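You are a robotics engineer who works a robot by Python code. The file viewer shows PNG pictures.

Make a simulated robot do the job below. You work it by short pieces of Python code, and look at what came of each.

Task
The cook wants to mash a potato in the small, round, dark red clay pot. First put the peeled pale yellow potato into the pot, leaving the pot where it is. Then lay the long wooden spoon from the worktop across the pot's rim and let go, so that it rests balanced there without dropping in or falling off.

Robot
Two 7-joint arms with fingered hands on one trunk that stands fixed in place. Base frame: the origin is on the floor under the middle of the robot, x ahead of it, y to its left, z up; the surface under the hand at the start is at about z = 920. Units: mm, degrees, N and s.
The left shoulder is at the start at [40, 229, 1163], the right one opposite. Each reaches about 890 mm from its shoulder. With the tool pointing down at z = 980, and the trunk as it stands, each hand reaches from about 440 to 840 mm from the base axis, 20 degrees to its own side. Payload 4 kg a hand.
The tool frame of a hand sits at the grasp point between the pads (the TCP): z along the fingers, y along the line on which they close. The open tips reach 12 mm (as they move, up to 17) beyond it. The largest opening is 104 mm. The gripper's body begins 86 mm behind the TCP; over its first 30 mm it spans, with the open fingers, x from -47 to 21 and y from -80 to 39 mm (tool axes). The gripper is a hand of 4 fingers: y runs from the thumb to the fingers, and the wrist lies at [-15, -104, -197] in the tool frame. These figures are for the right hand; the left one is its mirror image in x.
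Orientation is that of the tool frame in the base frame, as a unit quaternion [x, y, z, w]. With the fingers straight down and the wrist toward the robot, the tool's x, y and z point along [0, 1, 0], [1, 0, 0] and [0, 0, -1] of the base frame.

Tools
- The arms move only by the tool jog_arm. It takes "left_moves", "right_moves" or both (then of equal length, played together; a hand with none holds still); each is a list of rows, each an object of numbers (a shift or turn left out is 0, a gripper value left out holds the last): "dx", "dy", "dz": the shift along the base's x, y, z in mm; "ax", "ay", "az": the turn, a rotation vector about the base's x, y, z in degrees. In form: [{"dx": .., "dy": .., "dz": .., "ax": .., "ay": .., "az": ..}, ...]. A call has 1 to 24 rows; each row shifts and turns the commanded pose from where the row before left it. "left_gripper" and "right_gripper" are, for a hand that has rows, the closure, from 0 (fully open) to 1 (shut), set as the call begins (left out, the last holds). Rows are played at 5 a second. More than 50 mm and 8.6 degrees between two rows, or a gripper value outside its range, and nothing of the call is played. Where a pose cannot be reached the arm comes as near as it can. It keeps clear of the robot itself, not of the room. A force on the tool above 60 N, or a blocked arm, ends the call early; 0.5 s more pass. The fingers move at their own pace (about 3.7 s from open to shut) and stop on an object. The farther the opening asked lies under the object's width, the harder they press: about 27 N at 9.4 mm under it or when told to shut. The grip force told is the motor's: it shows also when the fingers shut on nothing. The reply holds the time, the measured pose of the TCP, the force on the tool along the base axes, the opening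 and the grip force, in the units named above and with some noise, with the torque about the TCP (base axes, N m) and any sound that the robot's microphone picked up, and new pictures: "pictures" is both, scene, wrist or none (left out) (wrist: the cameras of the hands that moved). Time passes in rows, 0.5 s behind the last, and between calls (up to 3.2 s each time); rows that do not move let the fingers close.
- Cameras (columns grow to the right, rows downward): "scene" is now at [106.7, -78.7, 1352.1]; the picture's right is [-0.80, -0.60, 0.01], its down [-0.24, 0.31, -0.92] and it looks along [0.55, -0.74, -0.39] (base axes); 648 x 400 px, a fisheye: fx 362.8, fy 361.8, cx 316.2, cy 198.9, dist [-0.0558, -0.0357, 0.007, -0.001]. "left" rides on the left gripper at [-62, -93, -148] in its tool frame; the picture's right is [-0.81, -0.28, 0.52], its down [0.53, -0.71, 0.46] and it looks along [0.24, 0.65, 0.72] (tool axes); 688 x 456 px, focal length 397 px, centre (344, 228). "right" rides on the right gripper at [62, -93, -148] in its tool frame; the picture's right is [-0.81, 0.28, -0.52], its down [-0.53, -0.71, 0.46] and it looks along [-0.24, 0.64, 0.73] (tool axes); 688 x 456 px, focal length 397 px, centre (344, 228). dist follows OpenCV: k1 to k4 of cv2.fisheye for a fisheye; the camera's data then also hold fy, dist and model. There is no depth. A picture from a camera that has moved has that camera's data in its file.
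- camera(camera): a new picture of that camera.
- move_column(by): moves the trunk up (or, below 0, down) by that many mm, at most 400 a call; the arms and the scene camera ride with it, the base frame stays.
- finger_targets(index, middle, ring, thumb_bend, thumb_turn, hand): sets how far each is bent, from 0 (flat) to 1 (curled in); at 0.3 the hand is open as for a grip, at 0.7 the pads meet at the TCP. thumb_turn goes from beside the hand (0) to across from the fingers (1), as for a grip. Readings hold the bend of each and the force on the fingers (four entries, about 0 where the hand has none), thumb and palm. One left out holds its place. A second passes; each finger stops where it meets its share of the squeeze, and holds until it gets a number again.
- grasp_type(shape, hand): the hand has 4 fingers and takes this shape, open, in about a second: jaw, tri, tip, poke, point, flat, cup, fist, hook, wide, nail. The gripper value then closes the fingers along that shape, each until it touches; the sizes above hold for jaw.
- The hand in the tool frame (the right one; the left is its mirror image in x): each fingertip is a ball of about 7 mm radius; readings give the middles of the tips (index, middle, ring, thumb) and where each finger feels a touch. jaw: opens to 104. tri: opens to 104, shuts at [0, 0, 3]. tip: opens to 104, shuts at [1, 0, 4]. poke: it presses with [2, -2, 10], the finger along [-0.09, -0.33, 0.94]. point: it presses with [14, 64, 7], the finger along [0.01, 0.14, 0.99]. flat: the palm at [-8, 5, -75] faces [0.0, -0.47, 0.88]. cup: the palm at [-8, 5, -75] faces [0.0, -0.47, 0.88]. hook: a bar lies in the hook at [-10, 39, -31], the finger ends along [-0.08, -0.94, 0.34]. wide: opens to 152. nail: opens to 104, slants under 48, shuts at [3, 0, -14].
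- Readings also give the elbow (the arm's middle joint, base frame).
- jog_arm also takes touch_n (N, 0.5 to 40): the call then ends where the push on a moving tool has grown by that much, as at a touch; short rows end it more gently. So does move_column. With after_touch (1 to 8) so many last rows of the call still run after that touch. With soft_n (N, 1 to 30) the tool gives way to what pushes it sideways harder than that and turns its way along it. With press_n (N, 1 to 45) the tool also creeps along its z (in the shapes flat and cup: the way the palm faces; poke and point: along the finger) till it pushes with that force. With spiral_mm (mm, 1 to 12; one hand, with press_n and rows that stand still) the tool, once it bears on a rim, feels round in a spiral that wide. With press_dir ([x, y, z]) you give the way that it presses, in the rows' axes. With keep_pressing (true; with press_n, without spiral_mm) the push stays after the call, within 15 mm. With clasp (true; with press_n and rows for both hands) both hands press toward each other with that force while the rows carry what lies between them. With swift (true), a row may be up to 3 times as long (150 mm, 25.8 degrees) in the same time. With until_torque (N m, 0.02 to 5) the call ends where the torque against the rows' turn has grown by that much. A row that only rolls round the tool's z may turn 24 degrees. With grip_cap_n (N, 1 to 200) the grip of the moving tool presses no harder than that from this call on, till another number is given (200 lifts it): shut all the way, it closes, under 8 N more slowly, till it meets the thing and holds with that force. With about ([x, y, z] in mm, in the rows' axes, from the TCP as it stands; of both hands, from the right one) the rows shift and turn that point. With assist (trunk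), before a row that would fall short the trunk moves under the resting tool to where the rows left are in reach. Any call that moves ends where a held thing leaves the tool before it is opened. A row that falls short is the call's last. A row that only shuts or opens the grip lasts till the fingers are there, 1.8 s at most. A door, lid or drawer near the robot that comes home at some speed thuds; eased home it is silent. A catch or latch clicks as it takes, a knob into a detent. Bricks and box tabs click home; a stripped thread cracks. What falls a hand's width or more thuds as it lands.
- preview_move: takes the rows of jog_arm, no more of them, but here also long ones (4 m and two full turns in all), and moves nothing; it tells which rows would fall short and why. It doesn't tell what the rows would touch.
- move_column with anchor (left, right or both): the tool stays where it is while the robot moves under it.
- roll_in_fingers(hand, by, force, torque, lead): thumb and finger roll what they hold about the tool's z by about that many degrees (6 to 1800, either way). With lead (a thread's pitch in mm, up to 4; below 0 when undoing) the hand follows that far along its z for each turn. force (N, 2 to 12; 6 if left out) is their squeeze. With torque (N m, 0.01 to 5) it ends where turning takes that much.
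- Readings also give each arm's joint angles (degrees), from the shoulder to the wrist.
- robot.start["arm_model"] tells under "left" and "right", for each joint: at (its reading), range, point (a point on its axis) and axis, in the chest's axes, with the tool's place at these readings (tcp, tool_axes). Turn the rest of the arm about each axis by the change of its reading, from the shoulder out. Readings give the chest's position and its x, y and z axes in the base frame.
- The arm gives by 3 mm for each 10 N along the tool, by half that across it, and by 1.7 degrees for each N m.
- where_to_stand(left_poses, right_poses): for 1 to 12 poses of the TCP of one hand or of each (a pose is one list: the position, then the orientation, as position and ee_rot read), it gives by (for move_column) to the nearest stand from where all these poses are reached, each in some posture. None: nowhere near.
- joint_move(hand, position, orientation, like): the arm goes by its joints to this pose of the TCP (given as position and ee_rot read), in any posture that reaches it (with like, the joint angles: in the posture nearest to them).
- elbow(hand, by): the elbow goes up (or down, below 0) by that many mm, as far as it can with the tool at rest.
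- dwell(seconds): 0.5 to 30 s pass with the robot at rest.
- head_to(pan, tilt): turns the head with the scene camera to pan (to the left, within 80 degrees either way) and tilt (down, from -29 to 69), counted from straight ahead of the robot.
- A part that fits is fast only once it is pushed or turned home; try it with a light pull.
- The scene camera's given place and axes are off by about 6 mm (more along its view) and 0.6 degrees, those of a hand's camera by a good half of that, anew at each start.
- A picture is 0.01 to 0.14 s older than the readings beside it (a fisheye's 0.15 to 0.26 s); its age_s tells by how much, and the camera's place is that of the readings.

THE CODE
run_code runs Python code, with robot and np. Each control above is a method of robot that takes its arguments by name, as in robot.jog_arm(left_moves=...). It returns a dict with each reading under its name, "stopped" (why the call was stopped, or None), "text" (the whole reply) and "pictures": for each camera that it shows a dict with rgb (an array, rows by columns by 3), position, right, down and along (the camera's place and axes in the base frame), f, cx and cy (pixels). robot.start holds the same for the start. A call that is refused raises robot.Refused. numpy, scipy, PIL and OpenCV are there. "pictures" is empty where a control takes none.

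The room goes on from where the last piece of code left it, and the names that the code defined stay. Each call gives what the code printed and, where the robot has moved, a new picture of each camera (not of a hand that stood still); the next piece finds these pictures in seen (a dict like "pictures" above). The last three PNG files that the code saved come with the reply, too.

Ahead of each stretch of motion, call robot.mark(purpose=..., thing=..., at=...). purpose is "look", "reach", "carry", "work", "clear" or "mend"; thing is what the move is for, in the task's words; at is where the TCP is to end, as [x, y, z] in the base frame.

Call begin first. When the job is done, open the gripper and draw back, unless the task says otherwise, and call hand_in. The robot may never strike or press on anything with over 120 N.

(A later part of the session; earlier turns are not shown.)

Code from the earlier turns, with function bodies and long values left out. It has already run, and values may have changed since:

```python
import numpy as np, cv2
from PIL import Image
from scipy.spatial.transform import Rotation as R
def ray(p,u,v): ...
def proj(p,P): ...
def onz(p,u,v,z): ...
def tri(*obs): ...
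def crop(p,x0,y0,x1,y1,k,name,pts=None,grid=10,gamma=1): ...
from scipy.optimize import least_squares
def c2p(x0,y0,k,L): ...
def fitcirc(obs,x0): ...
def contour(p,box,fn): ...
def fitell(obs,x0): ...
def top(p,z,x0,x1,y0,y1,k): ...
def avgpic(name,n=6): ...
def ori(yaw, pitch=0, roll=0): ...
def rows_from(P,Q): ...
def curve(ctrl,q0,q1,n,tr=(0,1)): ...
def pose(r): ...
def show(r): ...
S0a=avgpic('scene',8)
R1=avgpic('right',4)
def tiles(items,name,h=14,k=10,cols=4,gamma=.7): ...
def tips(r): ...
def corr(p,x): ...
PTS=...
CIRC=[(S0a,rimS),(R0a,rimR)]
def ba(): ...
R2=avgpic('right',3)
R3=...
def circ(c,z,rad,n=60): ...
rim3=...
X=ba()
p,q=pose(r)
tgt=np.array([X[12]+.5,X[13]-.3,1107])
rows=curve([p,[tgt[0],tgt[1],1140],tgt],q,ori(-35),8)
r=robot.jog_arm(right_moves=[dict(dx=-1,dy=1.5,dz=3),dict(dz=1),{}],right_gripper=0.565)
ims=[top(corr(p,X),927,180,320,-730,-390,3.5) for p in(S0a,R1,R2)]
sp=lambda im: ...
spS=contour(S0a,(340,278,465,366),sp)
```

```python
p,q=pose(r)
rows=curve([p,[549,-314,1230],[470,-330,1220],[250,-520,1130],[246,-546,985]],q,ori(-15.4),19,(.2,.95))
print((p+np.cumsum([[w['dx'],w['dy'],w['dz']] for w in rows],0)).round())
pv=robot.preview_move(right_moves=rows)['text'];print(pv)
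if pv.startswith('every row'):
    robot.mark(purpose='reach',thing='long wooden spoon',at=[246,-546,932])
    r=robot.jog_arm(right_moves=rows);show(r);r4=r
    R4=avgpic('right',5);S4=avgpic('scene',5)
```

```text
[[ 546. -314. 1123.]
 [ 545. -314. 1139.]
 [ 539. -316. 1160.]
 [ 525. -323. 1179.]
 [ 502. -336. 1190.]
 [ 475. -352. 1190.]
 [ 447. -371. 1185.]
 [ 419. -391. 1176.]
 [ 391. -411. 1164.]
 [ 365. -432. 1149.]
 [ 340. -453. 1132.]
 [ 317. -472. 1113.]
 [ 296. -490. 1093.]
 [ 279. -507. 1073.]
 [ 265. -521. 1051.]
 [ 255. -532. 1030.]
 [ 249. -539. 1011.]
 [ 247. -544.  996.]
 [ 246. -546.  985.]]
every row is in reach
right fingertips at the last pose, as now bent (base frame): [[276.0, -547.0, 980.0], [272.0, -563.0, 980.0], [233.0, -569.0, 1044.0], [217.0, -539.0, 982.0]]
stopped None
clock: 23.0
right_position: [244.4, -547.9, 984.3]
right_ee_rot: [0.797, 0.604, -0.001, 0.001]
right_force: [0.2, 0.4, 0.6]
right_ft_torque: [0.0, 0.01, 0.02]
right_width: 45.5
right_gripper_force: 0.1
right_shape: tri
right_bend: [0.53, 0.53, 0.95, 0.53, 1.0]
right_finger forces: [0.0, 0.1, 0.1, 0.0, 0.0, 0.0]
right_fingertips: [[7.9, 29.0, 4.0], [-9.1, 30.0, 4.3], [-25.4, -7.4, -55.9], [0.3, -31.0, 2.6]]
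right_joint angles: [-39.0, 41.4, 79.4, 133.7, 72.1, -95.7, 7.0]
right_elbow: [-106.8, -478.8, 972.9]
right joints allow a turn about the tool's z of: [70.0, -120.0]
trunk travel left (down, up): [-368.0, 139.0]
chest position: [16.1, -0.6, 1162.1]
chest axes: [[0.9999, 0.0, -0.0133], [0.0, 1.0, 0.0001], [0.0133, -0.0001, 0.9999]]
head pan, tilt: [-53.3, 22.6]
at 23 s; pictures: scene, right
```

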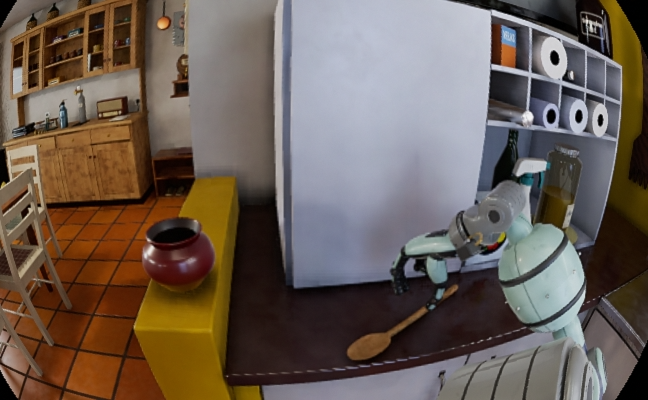

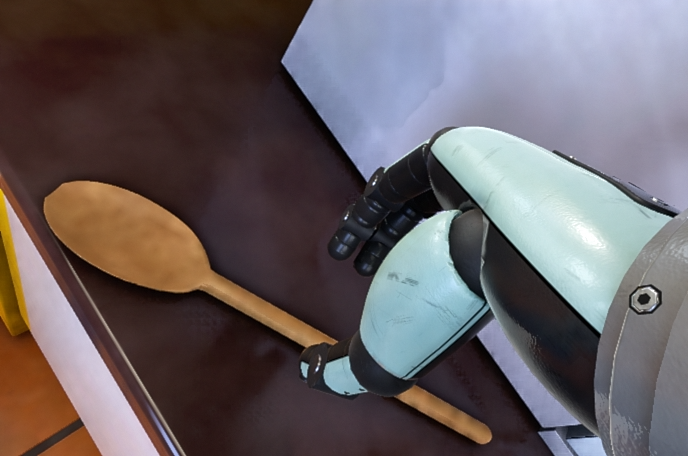

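```python
tiles([('cab',R4,*proj(corr(R4,X),X[23:26])[0])],'b.png',cols=1)
crop(R4,30,165,340,365,4,'a.png',gamma=.8)
Image.fromarray(np.vstack([top(corr(p,X),927,180,320,-730,-390,3.5) for p in(S0a,R1,R4)])).save('c.png')
```

```text
at 23 s; pictures: b.png, a.png, c.png
```

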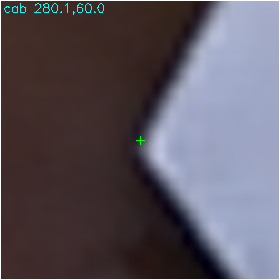

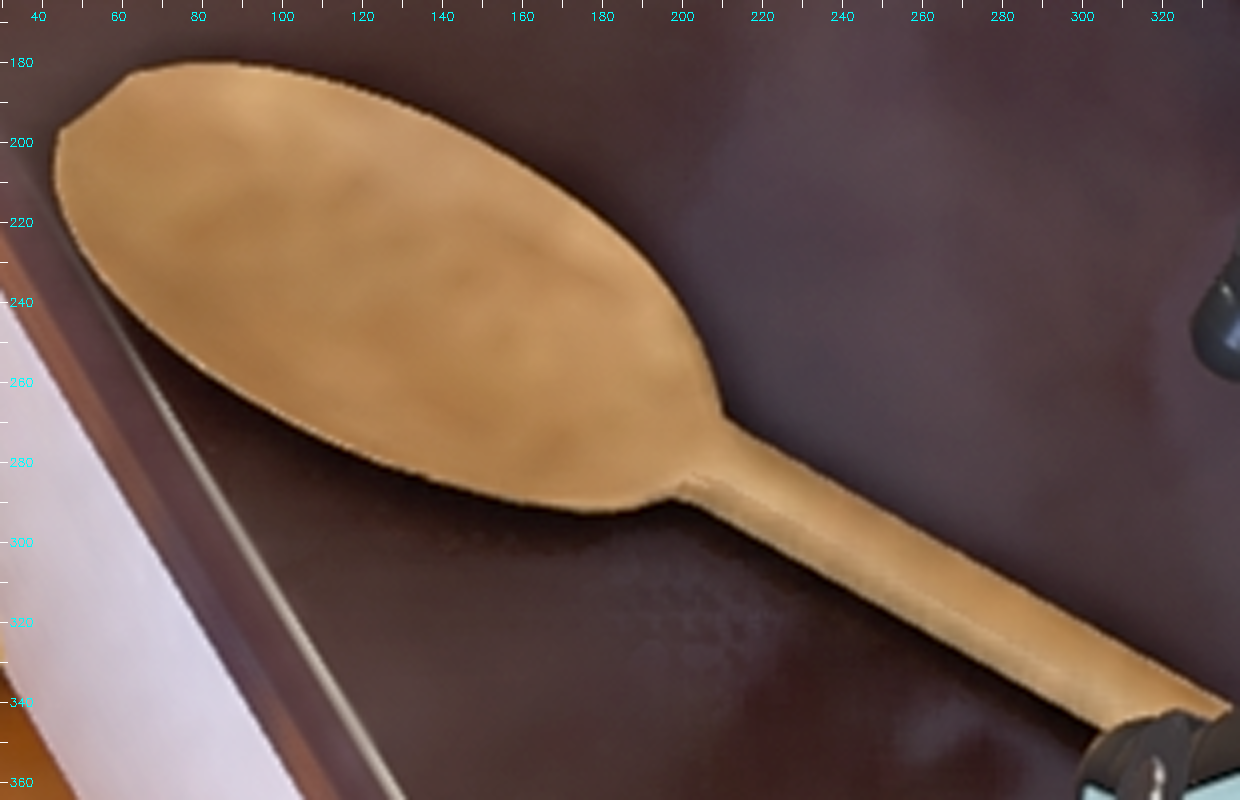

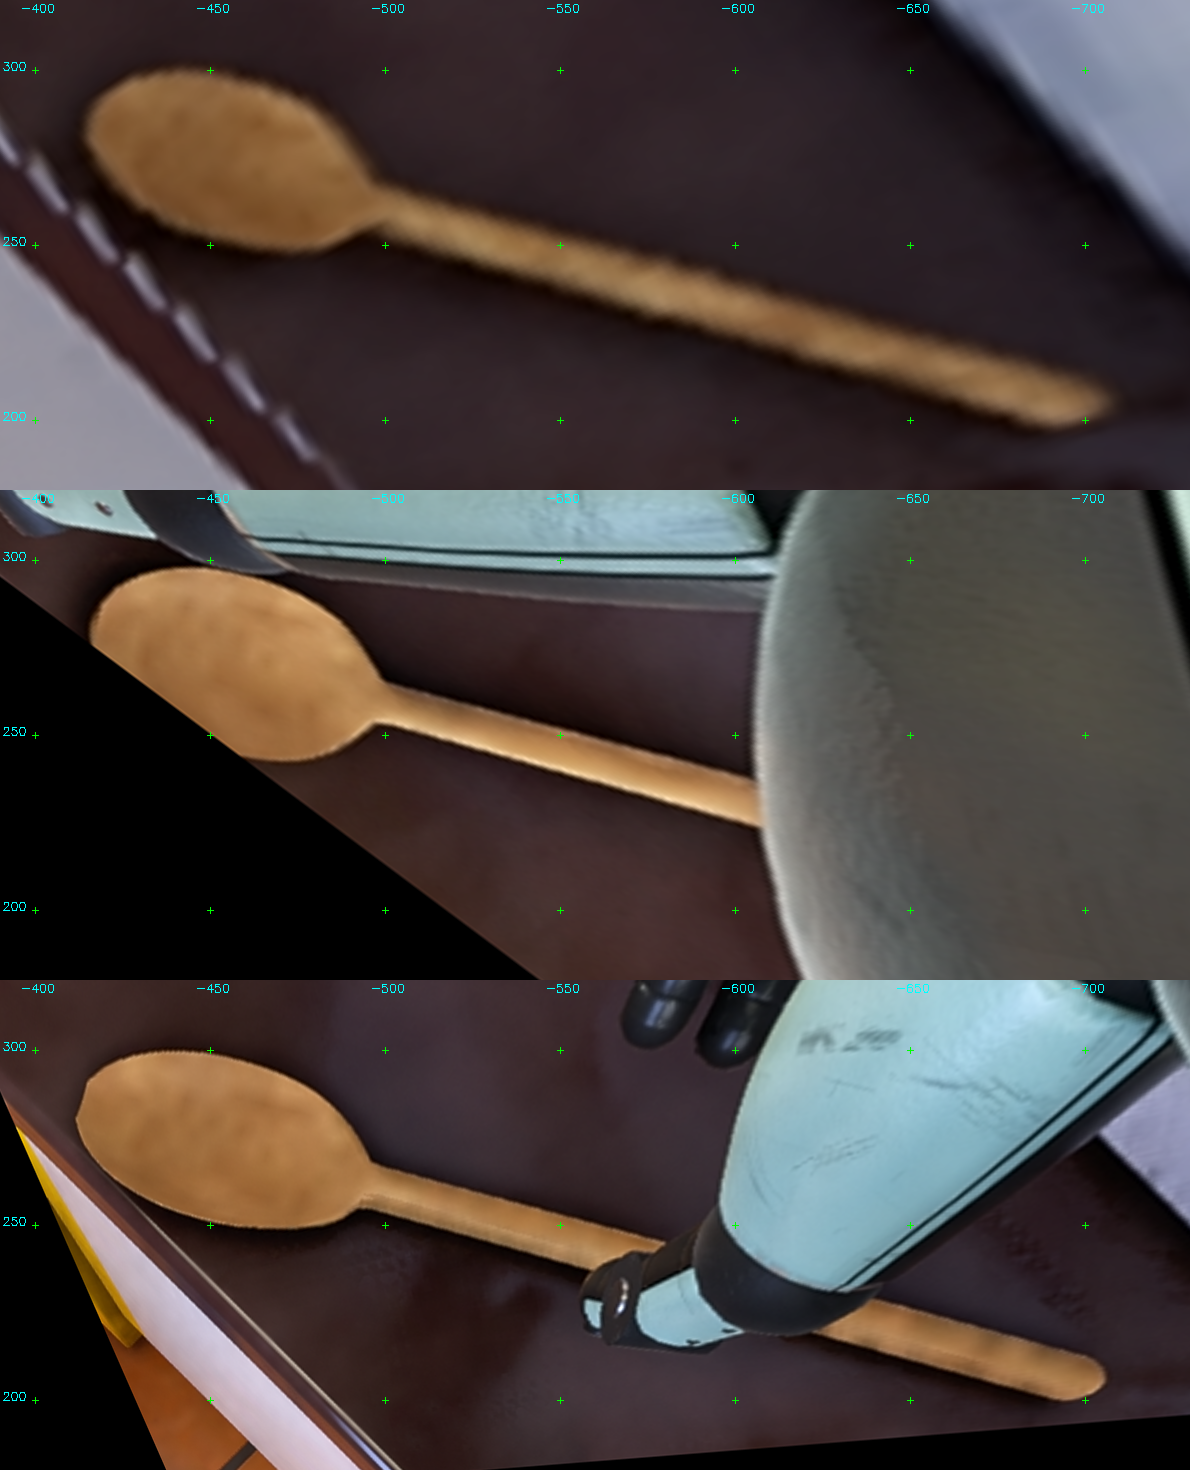

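```python
PTS['cab'][0].append((R4,280,61.2));X=ba()
from scipy.ndimage import map_coordinates
T0=np.array([283,-414.]);ud=np.array([-0.266,-0.964]);vd=np.array([0.964,-0.266])
def edges(p,sv,z=928,w=14):
    t=np.arange(-w,w,.1);P=np.c_[T0+sv*ud+t[:,None]*vd,0*t+z]
    vals=0
    for ds in(-2,-1,0,1,2):
        uv=proj(p,P+np.r_[ud*ds,0]);vals=vals+map_coordinates(p['rgb'][...,0].astype(float),[uv[:,1],uv[:,0]],order=1)/5
    th=(np.percentile(vals,85)+np.median(np.r_[vals[:20],vals[-20:]]))/2
    i=np.where(vals>th)[0];return t[i[0]],t[i[-1]]
for sv in(20,40,60,95,110,135,150,180,240,260,280):
    out=[];A=[];b=[]
    for n,p in(('S',S0a),('R1',R1),('R4',R4)):
        if n=='R1' and(sv>190 or sv<40) or n=='R4' and 152<sv<235: continue
        p=corr(p,X);a,c=edges(p,sv,w=14 if sv>85 else 31)
        sl=((p['position'][:2]-T0)@vd)/(p['position'][2]-928)
        out.append(f'{n} mid {(a+c)/2:.1f} w {c-a:.1f} perp {(c-a)/np.hypot(1,sl):.1f} sl {sl:.2f}');A.append([1,-sl]);b.append((a+c)/2)
    sol=np.linalg.lstsq(A,b,rcond=None)[0];print(sv,' | '.join(out),'=> v %.1f z %.1f'%(sol[0],928+sol[1]))
```

```text
cost 22.103538600646363 162
cams [-0.4   1.08 -0.53  0.23  0.27 -0.14  1.67  0.24 -2.66 -0.29 -0.15 -0.13]
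rim [ 547.68 -314.07 1106.37   45.1 ] [0.81 0.92 1.29 0.28]
potato [ 378.94 -375.75  938.47   27.38   23.05   23.45    0.61] [0.68 0.96 1.52 0.46 0.5  1.33 0.08]
cab [ 471.58 -507.89  926.37] [0.6  0.82 1.19]
cab2 [ 495.37 -511.89  920.28] [0.9  1.49 1.68]
wt [ 412.26 -273.17  918.62] [1.13 1.05 4.01]
led [ 423.88 -272.66 1007.93] [1.17 1.05 3.27]
20 S mid 2.6 w 39.0 perp 33.2 sl -0.61 | R4 mid -4.5 w 53.0 perp 48.0 sl -0.47 => v -27.4 z 977.0
40 S mid 2.3 w 44.8 perp 38.2 sl -0.61 | R1 mid 2.2 w 44.4 perp 43.4 sl 0.22 | R4 mid 1.8 w 46.3 perp 41.9 sl -0.47 => v 2.1 z 927.9
60 S mid 2.1 w 41.1 perp 35.0 sl -0.61 | R1 mid -1.0 w 47.0 perp 45.9 sl 0.22 | R4 mid 2.0 w 41.2 perp 37.3 sl -0.47 => v -0.1 z 931.9
95 S mid -0.3 w 11.8 perp 10.1 sl -0.61 | R1 mid -0.6 w 10.1 perp 9.9 sl 0.22 | R4 mid 0.3 w 11.9 perp 10.8 sl -0.47 => v -0.3 z 928.6
110 S mid -0.5 w 12.0 perp 10.2 sl -0.61 | R1 mid -0.4 w 10.4 perp 10.2 sl 0.22 | R4 mid 0.4 w 12.1 perp 11.0 sl -0.47 => v -0.2 z 928.3
135 S mid -0.5 w 12.2 perp 10.4 sl -0.61 | R1 mid -0.0 w 11.4 perp 11.1 sl 0.22 | R4 mid 0.4 w 12.4 perp 11.2 sl -0.47 => v 0.0 z 927.8
150 S mid -0.6 w 12.7 perp 10.8 sl -0.61 | R1 mid 0.0 w 11.5 perp 11.2 sl 0.22 | R4 mid 0.4 w 12.6 perp 11.4 sl -0.47 => v 0.1 z 927.7
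180 S mid -0.4 w 12.9 perp 11.0 sl -0.61 | R1 mid 0.1 w 11.9 perp 11.6 sl 0.22 => v 0.0 z 927.4
240 S mid -1.1 w 11.9 perp 10.1 sl -0.61 | R4 mid 0.4 w 13.7 perp 12.4 sl -0.47 => v 5.3 z 917.7
260 S mid -1.4 w 13.6 perp 11.6 sl -0.61 | R4 mid 0.5 w 13.5 perp 12.2 sl -0.47 => v 6.9 z 914.5
280 S mid -1.9 w 14.2 perp 12.1 sl -0.61 | R4 mid 0.4 w 13.1 perp 11.9 sl -0.47 => v 8.0 z 911.8
at 23 s; pictures: none, as the robot has not moved
```

```python
robot.mark(purpose='reach',thing='long wooden spoon',at=[248.2,-540.3,931])
p,q=pose(r)
rows=curve([p,[248.2,-540.3,965],[248.2,-540.3,930.5]],q,ori(-15.4),8)
r=robot.jog_arm(right_moves=rows,right_gripper=0.72,touch_n=2.5);show(r)
R5=avgpic('right',3)
for sv in(95,105): print(edges(corr(R5,X),sv))
```

```text
stopped stopped in row 8 (right hand): the force on the tool changed by as much as was asked; the commanded pose now lies on the row's line, as far along as the tool got
clock: 26.1
right_position: [249.0, -539.6, 932.4]
right_ee_rot: [0.797, 0.604, -0.001, 0.001]
right_force: [0.2, -0.4, 0.0]
right_ft_torque: [0.0, -0.01, 0.03]
right_width: 30.6
right_gripper_force: 0.0
right_shape: tri
right_bend: [0.59, 0.59, 0.95, 0.58, 1.0]
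right_finger forces: [0.1, 0.1, 0.0, 0.0, 0.0, 0.0]
right_fingertips: [[8.9, 22.4, 3.9], [-9.3, 22.1, 4.7], [-25.4, -7.4, -55.9], [0.2, -21.9, 2.5]]
right_joint angles: [-40.0, 35.3, 71.3, 134.9, 65.3, -88.7, 4.5]
right_elbow: [-121.4, -451.8, 955.0]
right joints allow a turn about the tool's z of: [80.0, -150.0]
trunk travel left (down, up): [-368.0, 139.0]
chest position: [16.1, -0.5, 1162.1]
chest axes: [[0.9999, 0.0, -0.0132], [0.0, 1.0, 0.0], [0.0132, 0.0, 0.9999]]
head pan, tilt: [-53.3, 22.6]
stopped in row 8 (right hand): the force on the tool changed by as much as was asked; the commanded pose now lies on the row's line, as far along as the tool got
(np.float64(-4.800000000000033), np.float64(7.999999999999922))
(np.float64(-4.800000000000033), np.float64(7.89999999999992))
at 26 s; pictures: scene, right
```

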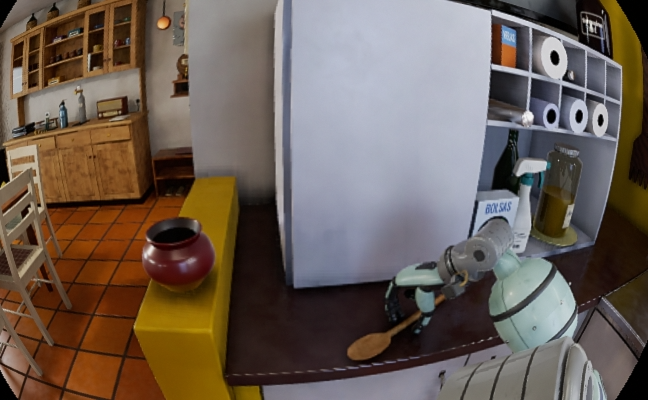

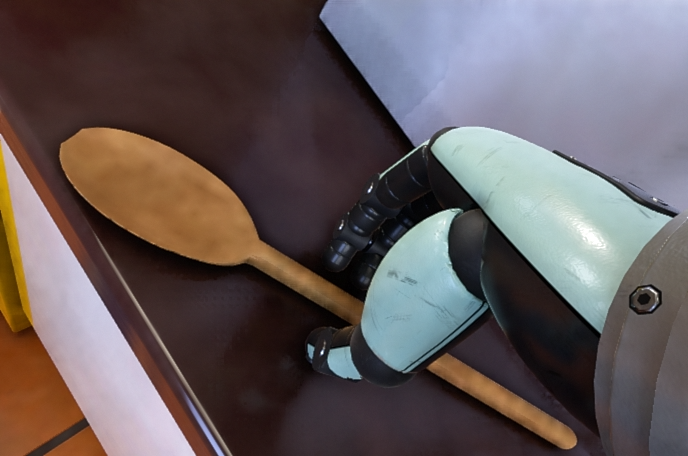

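```python
r=robot.jog_arm(right_moves=[{}]*7,right_gripper=1.0,grip_cap_n=8);show(r)
```

```text
stopped None
clock: 29.0
right_position: [249.7, -538.2, 933.6]
right_ee_rot: [0.793, 0.609, -0.001, -0.002]
right_force: [0.1, -0.1, 2.6]
right_mean force: [0.24, -0.13, 0.79]
right_ft_torque: [-0.03, 0.02, -0.01]
right_width: 5.2
right_gripper_force: 7.4
right_shape: tri
right_bend: [0.69, 0.69, 1.0, 0.66, 1.0]
right_finger forces: [3.3, 5.1, 0.1, 0.0, 8.1, 0.1]
right_fingertips: [[9.5, 8.3, 4.1], [-9.3, 8.5, 4.1], [-24.5, -4.2, -66.7], [0.0, -12.3, 2.4]]
right_touch: [[9.8, 2.8, 4.8], [-8.5, 2.8, 5.1], -, [0.2, -7.9, 4.4]]
right_joint angles: [-40.0, 35.8, 71.4, 134.6, 66.0, -89.1, 4.4]
right_elbow: [-120.0, -454.9, 953.9]
right joints allow a turn about the tool's z of: [80.0, -150.0]
trunk travel left (down, up): [-368.0, 139.0]
chest position: [16.0, -0.4, 1162.1]
chest axes: [[0.9999, 0.0, -0.0132], [0.0, 1.0, -0.0001], [0.0132, 0.0001, 0.9999]]
head pan, tilt: [-53.3, 22.6]
at 29 s; pictures: scene, right
```

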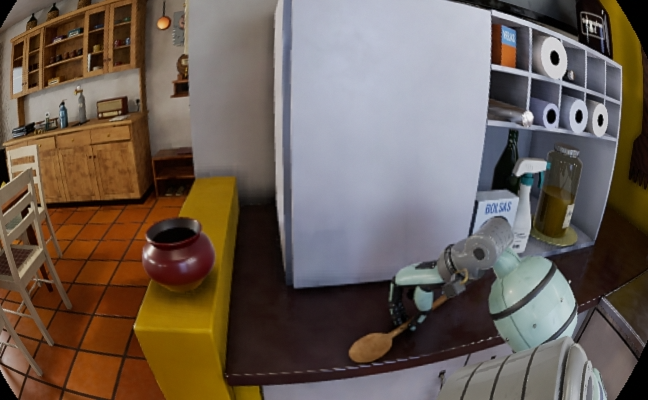

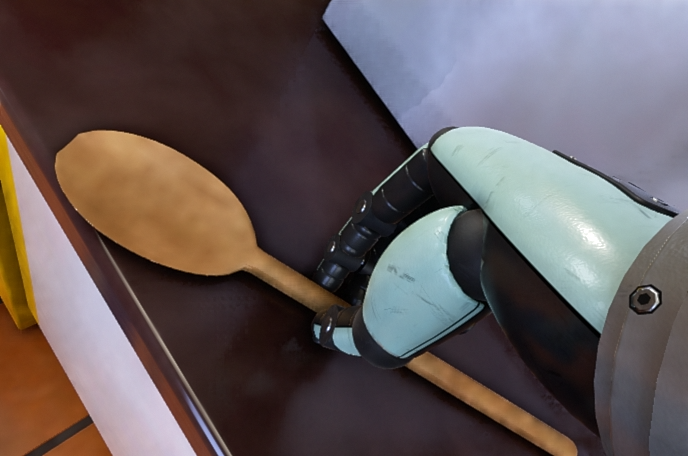

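```python
r6=r;R6=avgpic('right',3)
p,q=pose(r)
nrm=np.array([.697,-.717])
def check(p,q,rows):
    for w in rows:
        p=p+[w.get('dx',0),w.get('dy',0),w.get('dz',0)];q=R.from_rotvec([w.get('ax',0),w.get('ay',0),w.get('az',0)],degrees=True)*q
        e=p+q.apply([-172,-2,5]);b=p+q.apply([131,-2,5]);k=p+q.apply([-30,60,-50])
        print(p.round(),'end gap %.0f knuckle gap %.0f'%(693-e[:2]@nrm,693-k[:2]@nrm),'bowl',b.round(),'to pot axis %.0f'%np.linalg.norm(b[:2]-X[12:14]))
p1=p+[-2,3,55]
rows1=curve([p,p+[0,0,25],p1],q,ori(-17),5)
rows2=curve([p1,[247,-530,1110],[330,-450,1190],[500,-335,1170],[548,-314,1145]],ori(-17),ori(-40),18,(0,.8))
check(p,q,rows1+rows2)
print(robot.preview_move(right_moves=rows1+rows2)['text'])
robot.mark(purpose='carry',thing='long wooden spoon',at=[549,-315,1118])
r=robot.jog_arm(right_moves=rows1);show(r);r7=r
R7=avgpic('right',4);S7=avgpic('scene',4)
```

```text
[ 250. -538.  941.] end gap 47 knuckle gap 66 bowl [ 282. -411.  936.] to pot axis 283
[ 249. -538.  954.] end gap 49 knuckle gap 67 bowl [ 283. -411.  949.] to pot axis 282
[ 249. -537.  968.] end gap 51 knuckle gap 68 bowl [ 284. -411.  964.] to pot axis 281
[ 248. -536.  981.] end gap 54 knuckle gap 69 bowl [ 284. -410.  976.] to pot axis 281
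[ 248. -535.  989.] end gap 55 knuckle gap 70 bowl [ 284. -409.  984.] to pot axis 280
[ 248. -535.  999.] end gap 58 knuckle gap 70 bowl [ 286. -409.  994.] to pot axis 279
[ 249. -533. 1015.] end gap 61 knuckle gap 70 bowl [ 289. -408. 1010.] to pot axis 275
[ 253. -529. 1035.] end gap 65 knuckle gap 71 bowl [ 295. -405. 1030.] to pot axis 268
[ 259. -522. 1058.] end gap 69 knuckle gap 71 bowl [ 306. -399. 1053.] to pot axis 257
[ 271. -511. 1081.] end gap 74 knuckle gap 71 bowl [ 321. -390. 1076.] to pot axis 239
[ 287. -497. 1103.] end gap 78 knuckle gap 70 bowl [ 341. -377. 1098.] to pot axis 216
[ 308. -480. 1122.] end gap 82 knuckle gap 68 bowl [ 365. -362. 1117.] to pot axis 188
[ 331. -460. 1137.] end gap 85 knuckle gap 66 bowl [ 393. -345. 1132.] to pot axis 157
[ 357. -440. 1149.] end gap 87 knuckle gap 63 bowl [ 424. -327. 1144.] to pot axis 125
[ 384. -420. 1156.] end gap 89 knuckle gap 59 bowl [ 455. -310. 1151.] to pot axis 93
[ 412. -400. 1161.] end gap 91 knuckle gap 55 bowl [ 486. -293. 1156.] to pot axis 65
[ 438. -381. 1163.] end gap 91 knuckle gap 50 bowl [ 517. -277. 1158.] to pot axis 49
[ 464. -364. 1163.] end gap 92 knuckle gap 46 bowl [ 546. -262. 1158.] to pot axis 52
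[ 487. -349. 1161.] end gap 88 knuckle gap 40 bowl [ 570. -247. 1156.] to pot axis 70
[ 508. -336. 1158.] end gap 83 knuckle gap 35 bowl [ 591. -234. 1153.] to pot axis 91
[ 526. -326. 1153.] end gap 78 knuckle gap 30 bowl [ 608. -224. 1148.] to pot axis 109
[ 539. -318. 1149.] end gap 74 knuckle gap 26 bowl [ 622. -217. 1144.] to pot axis 122
[ 548. -314. 1145.] end gap 70 knuckle gap 23 bowl [ 631. -212. 1140.] to pot axis 131
every row is in reach
right fingertips at the last pose, as now bent (base frame): [[560.0, -313.0, 1140.0], [548.0, -327.0, 1140.0], [528.0, -331.0, 1209.0], [538.0, -307.0, 1140.0]]
stopped None
clock: 30.5
right_position: [247.6, -536.8, 987.1]
right_ee_rot: [0.806, 0.592, -0.001, 0.001]
right_force: [0.3, 0.0, -0.4]
right_ft_torque: [0.02, -0.02, 0.01]
right_width: 5.2
right_gripper_force: 8.3
right_shape: tri
right_bend: [0.69, 0.69, 1.0, 0.66, 1.0]
right_finger forces: [3.3, 3.8, 0.0, 0.0, 6.7, 0.0]
right_fingertips: [[9.5, 8.3, 4.1], [-9.3, 8.5, 4.1], [-24.5, -4.2, -66.7], [0.0, -12.3, 2.4]]
right_touch: [[9.1, 2.5, 5.3], [-9.7, 3.2, 5.1], -, [0.4, -8.7, 4.8]]
right_joint angles: [-38.4, 41.5, 78.6, 136.2, 70.6, -96.8, 11.0]
right_elbow: [-101.3, -478.3, 971.8]
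right joints allow a turn about the tool's z of: [60.0, -130.0]
trunk travel left (down, up): [-368.0, 139.0]
chest position: [16.1, -0.6, 1162.1]
chest axes: [[0.9999, 0.0, -0.0133], [0.0, 1.0, 0.0001], [0.0133, -0.0001, 0.9999]]
head pan, tilt: [-53.3, 22.6]
at 30 s; pictures: scene, right
```

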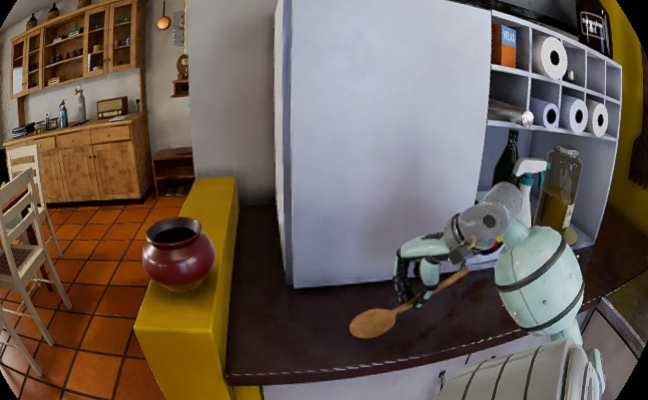

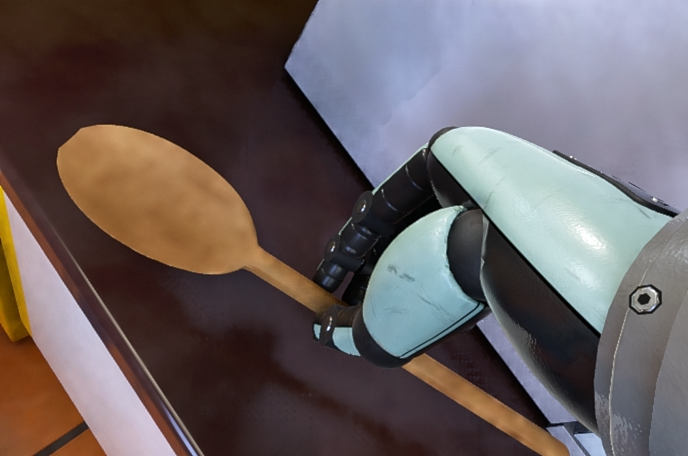

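```python
p,q=pose(r)
rows2=curve([p,[247,-530,1115],[325,-445,1195],[500,-335,1175],[549,-315,1145]],q,ori(-40),20,(0,.8))
r=robot.jog_arm(right_moves=rows2);show(r);r8=r
R8=avgpic('right',5);S8=avgpic('scene',8)
crop(S8,85,150,300,300,6,'a.png',gamma=.8)
```

```text
stopped None
clock: 34.8
right_position: [547.5, -313.1, 1144.5]
right_ee_rot: [0.906, 0.423, 0.003, 0.0]
right_force: [0.0, 0.6, 0.2]
right_ft_torque: [-0.01, 0.04, 0.02]
right_width: 6.3
right_gripper_force: 8.0
right_shape: tri
right_bend: [0.69, 0.7, 1.0, 0.66, 1.0]
right_finger forces: [2.7, 4.1, 0.0, 0.0, 6.7, 0.0]
right_fingertips: [[9.1, 8.9, 4.7], [-9.0, 7.0, 4.4], [-24.5, -4.2, -66.7], [0.9, -12.4, 2.9]]
right_touch: [[8.8, 4.4, 5.3], [-9.1, 3.1, 4.8], -, [-0.6, -7.4, 5.1]]
right_joint angles: [-45.7, 128.2, 64.7, 107.1, 80.2, -91.9, 88.5]
right_elbow: [215.4, -482.4, 1315.2]
right joints allow a turn about the tool's z of: [50.0, -160.0]
trunk travel left (down, up): [-368.0, 139.0]
chest position: [15.6, 0.4, 1160.5]
chest axes: [[0.9999, 0.0, -0.0137], [0.0, 1.0, -0.0001], [0.0137, 0.0001, 0.9999]]
head pan, tilt: [-53.3, 22.6]
at 35 s; pictures: scene, right, a.png
```

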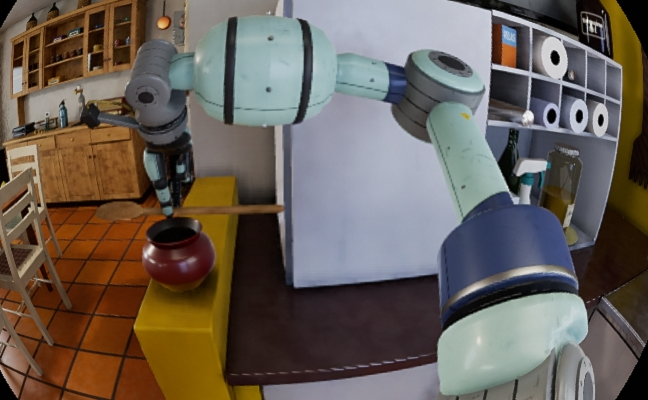

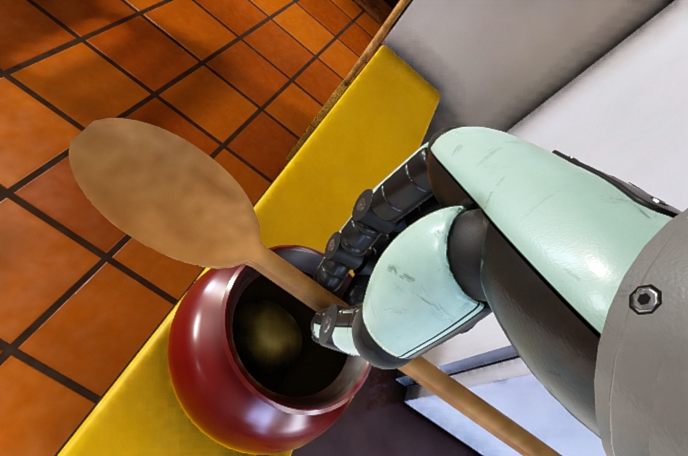

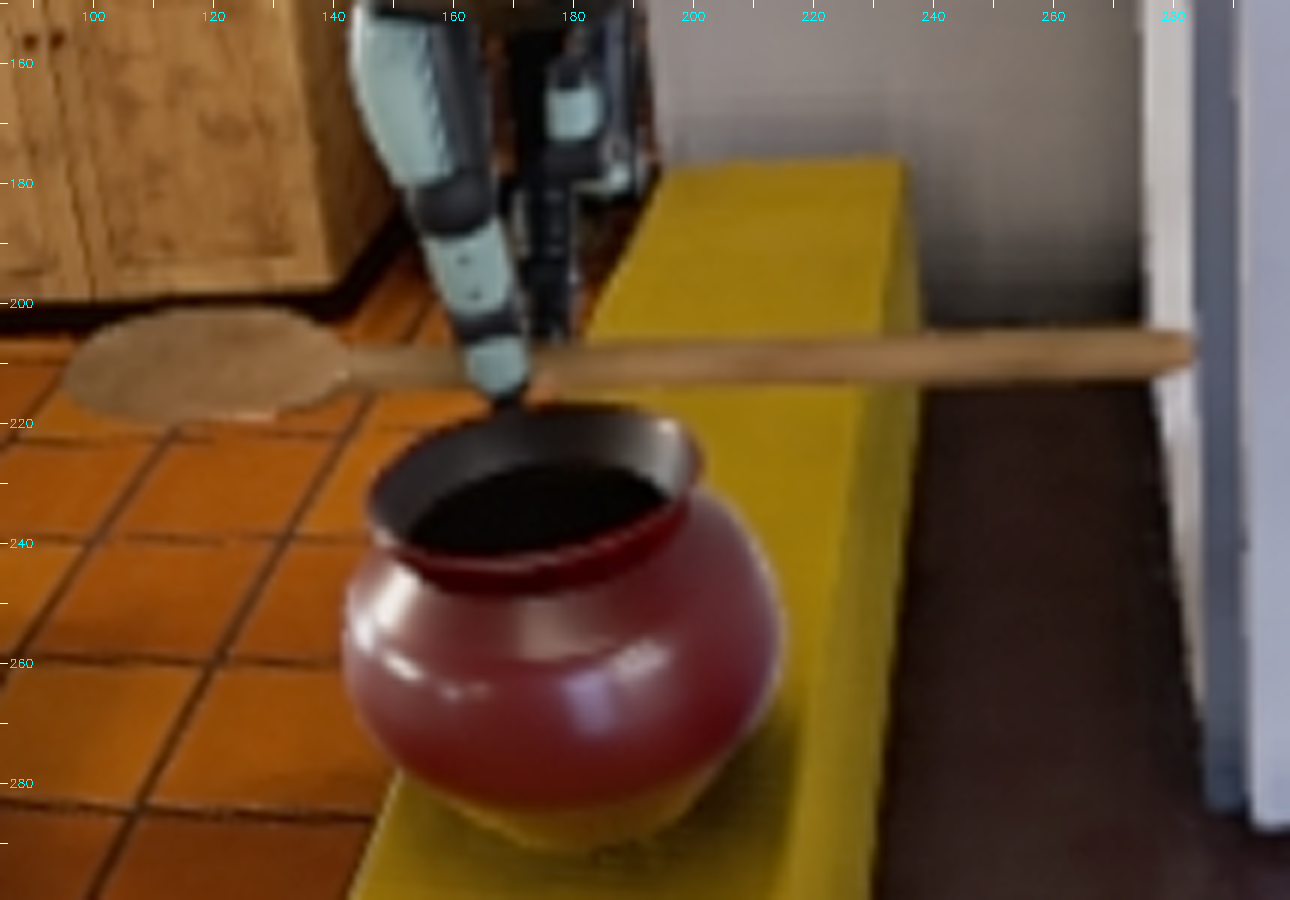

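```python
p,q=pose(r8)
cR8=corr(R8,X);cS8=corr(S8,X)
crop(R8,200,215,400,425,5,'a.png',proj(cR8,circ(X[12:14],X[14],X[15])),gamma=.8)
crop(R8,385,340,575,456,6,'b.png',gamma=.8)
crop(R8,55,105,300,290,5,'c.png',gamma=.8)
```

```text
at 35 s; pictures: a.png, b.png, c.png
```

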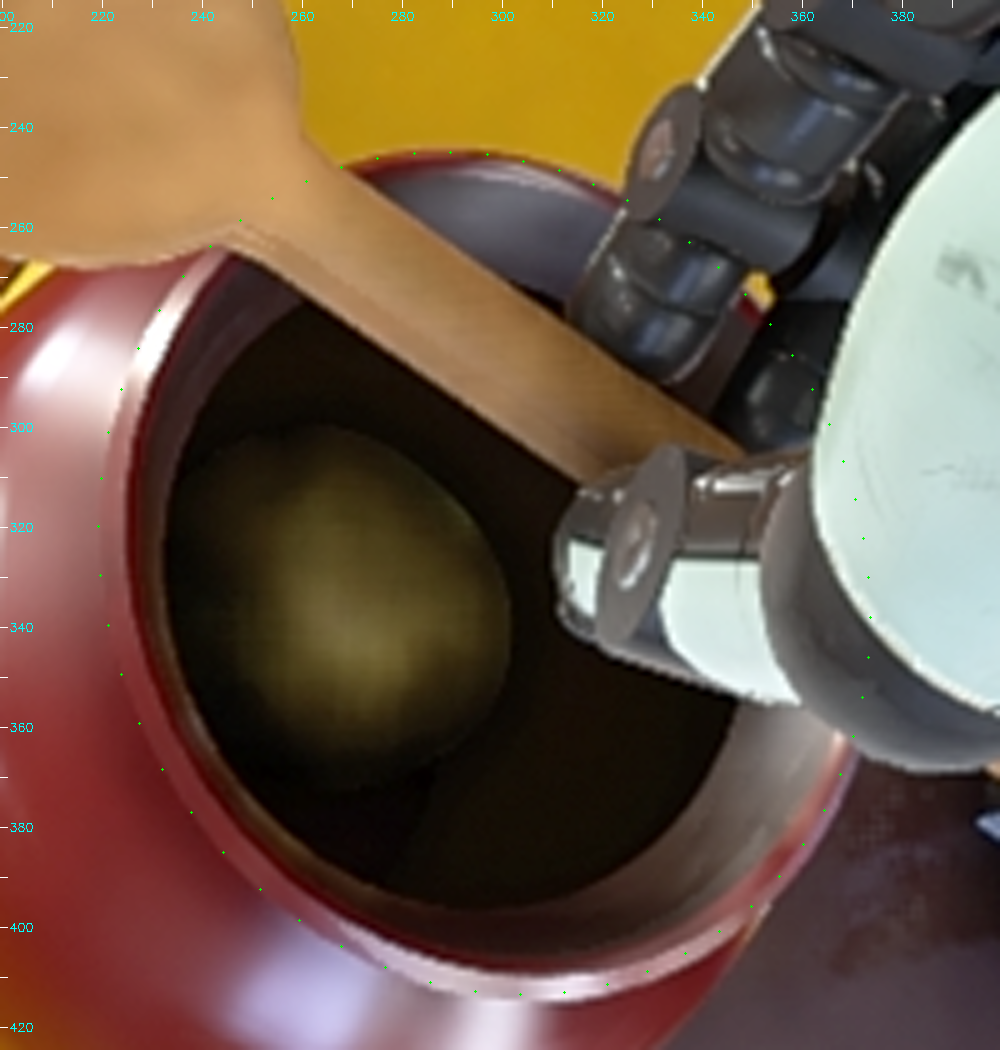

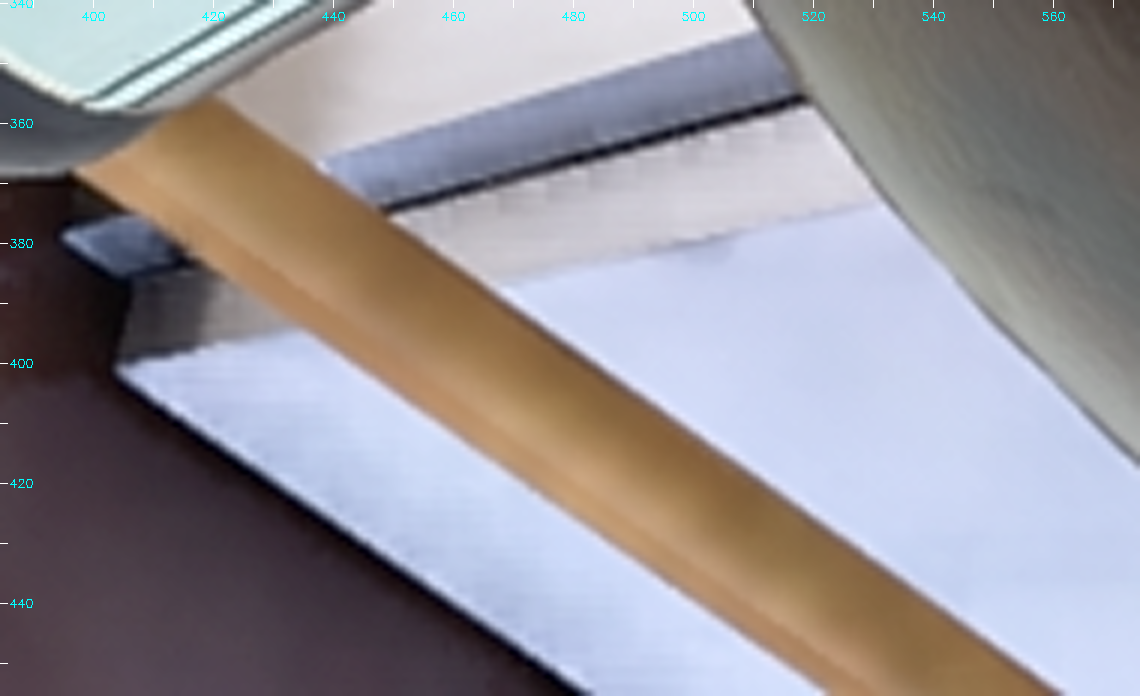

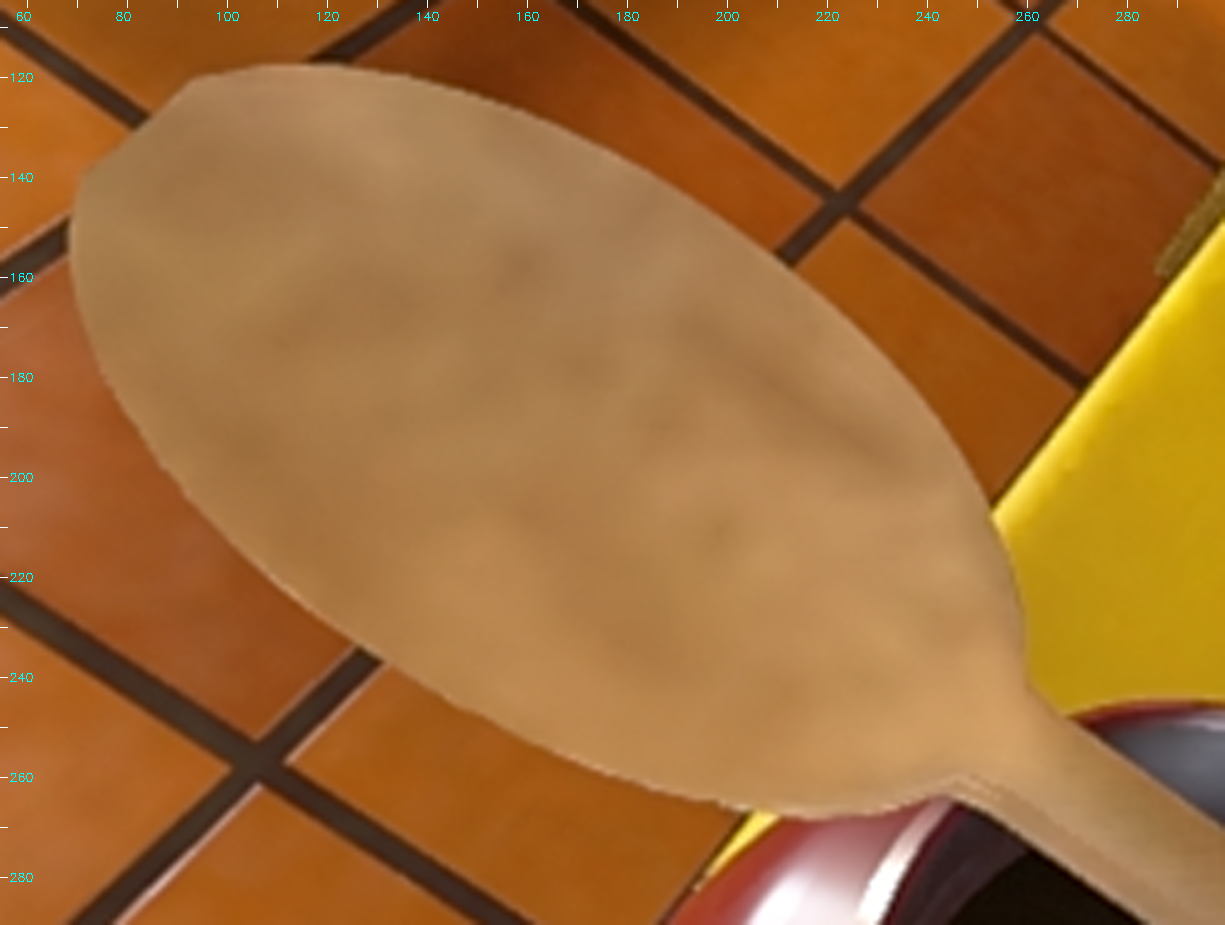

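```python
def plane(pc,A,B):
    ns=[]
    for L in(A,B):
        D=np.array([ray(pc,u,v)[1] for u,v in L]);n=np.linalg.svd(D)[2][-1];ns.append(n*np.sign(n@pc['down']))
    n=ns[0]+ns[1];n/=np.linalg.norm(n);return n,n@pc['position']
up=c2p(200,215,5,[(345,170),(560,316)])+c2p(385,340,6,[(222,97),(600,378),(1040,690)])
lo=c2p(200,215,5,[(250,258),(580,484)])+c2p(385,340,6,[(78,176),(450,432),(820,692)])
n1,d1=plane(cR8,up,lo)
n2,d2=plane(cS8,c2p(85,150,6,[(380,346),(650,342),(850,335),(1080,329)]),c2p(85,150,6,[(380,388),(650,385),(850,383),(1080,379)]))
ax=np.cross(n1,n2);ax/=np.linalg.norm(ax);ax*=np.sign(ax@q.apply([1,0,0]))
P0=np.linalg.solve([n1,n2,ax],[d1,d2,ax@p])
print('axis',ax,'tilt',np.degrees(np.arcsin(ax[2])),'heading',np.degrees(np.arctan2(ax[1],ax[0])),'P0',P0,'tool',q.inv().apply(P0-p))
def along(pc,u,v):
    o,d=ray(pc,u,v);t=np.linalg.lstsq(np.c_[ax,-d],o-P0,rcond=None)[0];return t[0].round(1),(o+t[1]*d-P0-t[0]*ax).round(1)
print('end',along(cS8,283.8,208.3),'tip',along(cS8,94.7,211.5),along(cR8,81,129),'neck',along(cR8,252,252))
print('tip3d',tri((cS8,94.7,211.5),(cR8,81,129)),P0+ax*132)
bR=c2p(55,105,5,[(80,180),(195,76),(320,64),(480,95),(640,168),(795,266),(920,385),(995,520),(800,818),(620,778),(460,708),(330,625),(190,500),(105,375),(70,260)])
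bS=c2p(85,150,6,[(61,372),(90,338),(150,314),(220,306),(290,315),(325,333),(310,401),(260,418),(190,424),(120,416),(80,399)])
side=np.cross(ax,[0,0,1]);side/=np.linalg.norm(side);upv=np.cross(side,ax);Bm=np.c_[ax,-side,upv]
def fb(x):
    c=P0+Bm@x[:3];M=Bm@R.from_euler('xy',x[3:5],degrees=True).as_matrix();out=[]
    for pc,L,w in((cR8,bR,1),(cS8,bS,.6)):
        for u,v in L:
            o,d=ray(pc,u,v);Y=M.T@(o+d*((c-o)@M[:,2])/(d@M[:,2])-c);out.append((np.hypot(Y[0]/x[5],Y[1]/x[6])-1)*30*w)
    return out
f=least_squares(fb,[90,0,0,0,0,43,25]);print(f.x,np.std(f.fun))
```

```text
axis [0.69 0.72 0.03] tilt 1.845524238159361 heading 46.002874805472366 P0 [ 545.38 -310.83 1139.56] tool [ 0.35 -3.1   4.93]
end (np.float64(-172.3), array([-0.1,  0.1, -0.3])) tip (np.float64(127.9), array([-0. ,  0. , -0.1])) (np.float64(127.8), array([ 0.4, -0.4,  0.4])) neck (np.float64(44.5), array([-0.1,  0.1, -0.1]))
tip3d (array([ 635.4, -219.3, 1143.1]), [0.1, 0.1]) [ 637.02 -215.92 1143.81]
[ 85.22  -0.15   1.55 -12.96  -1.94  42.15  24.47] 0.4708859768219291
at 35 s; pictures: none, as the robot has not moved
```

```python
axh=np.r_[ax[:2],0];axh/=np.linalg.norm(axh)
dR=R.from_rotvec(axh*np.radians(12))*R.from_rotvec(np.cross(ax,axh))
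qt=dR*q
Cw=P0-14*ax
goal=np.array([548.0,-314.3,1111.0])
pt=goal-dR.apply(Cw-p);print(pt)
rows=curve([p,[pt[0],pt[1],1138],pt+[0,0,6]],q,qt,7,(0,.9))+[dict(dz=-1.5)]*4
pv=robot.preview_move(right_moves=rows)['text'];print(pv)
if pv.startswith('every row'):
    robot.mark(purpose='carry',thing='long wooden spoon',at=[float(v) for v in pt.round(1)])
    r=robot.jog_arm(right_moves=rows,touch_n=2.0);show(r);r9=r
    R9=avgpic('right',4);S9=avgpic('scene',8)
    crop(S9,85,160,300,300,6,'a.png',proj(corr(S9,X),[goal+[0,0,1.5]+axh*t for t in(-150,-100,-44,0,44,100,142)]),gamma=.8)
    crop(R9,190,180,450,430,4,'b.png',proj(corr(R9,X),np.r_[circ(X[12:14],X[14],X[15]),[goal+[0,0,1.5]+axh*t for t in(-100,-60,-44,0,30,44,60)]]),gamma=.8)
```

```text
[ 560.65 -307.05 1115.19]
every row is in reach
right fingertips at the last pose, as now bent (base frame): [[574.0, -307.0, 1110.0], [561.0, -319.0, 1111.0], [553.0, -333.0, 1182.0], [552.0, -299.0, 1116.0]]
stopped stopped in row 11 (right hand): the force on the tool changed by as much as was asked; the commanded pose now lies on the row's line, as far along as the tool got
clock: 37.5
right_position: [561.7, -309.7, 1118.9]
right_ee_rot: [0.901, 0.421, -0.05, -0.092]
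right_force: [-0.3, -0.7, -0.6]
right_ft_torque: [-0.01, 0.01, 0.01]
right_width: 6.3
right_gripper_force: 7.6
right_shape: tri
right_bend: [0.69, 0.7, 1.0, 0.66, 1.0]
right_finger forces: [2.8, 4.1, 0.1, 0.1, 7.1, 0.0]
right_fingertips: [[9.1, 8.9, 4.7], [-9.0, 7.0, 4.4], [-24.5, -4.2, -66.7], [0.9, -12.4, 2.9]]
right_touch: [[9.8, 3.8, 4.3], [-9.4, 1.8, 6.3], -, [0.0, -8.2, 5.4]]
right_joint angles: [-50.5, 130.9, 65.1, 96.5, 89.9, -90.2, 81.4]
right_elbow: [238.1, -468.8, 1309.5]
right joints allow a turn about the tool's z of: [50.0, -140.0]
trunk travel left (down, up): [-367.0, 140.0]
chest position: [15.5, 0.3, 1160.5]
chest axes: [[0.9999, 0.0, -0.0136], [0.0, 1.0, 0.0], [0.0136, 0.0, 0.9999]]
head pan, tilt: [-53.3, 22.6]
stopped in row 11 (right hand): the force on the tool changed by as much as was asked; the commanded pose now lies on the row's line, as far along as the tool got
at 38 s; pictures: scene, right, a.png, b.png
```

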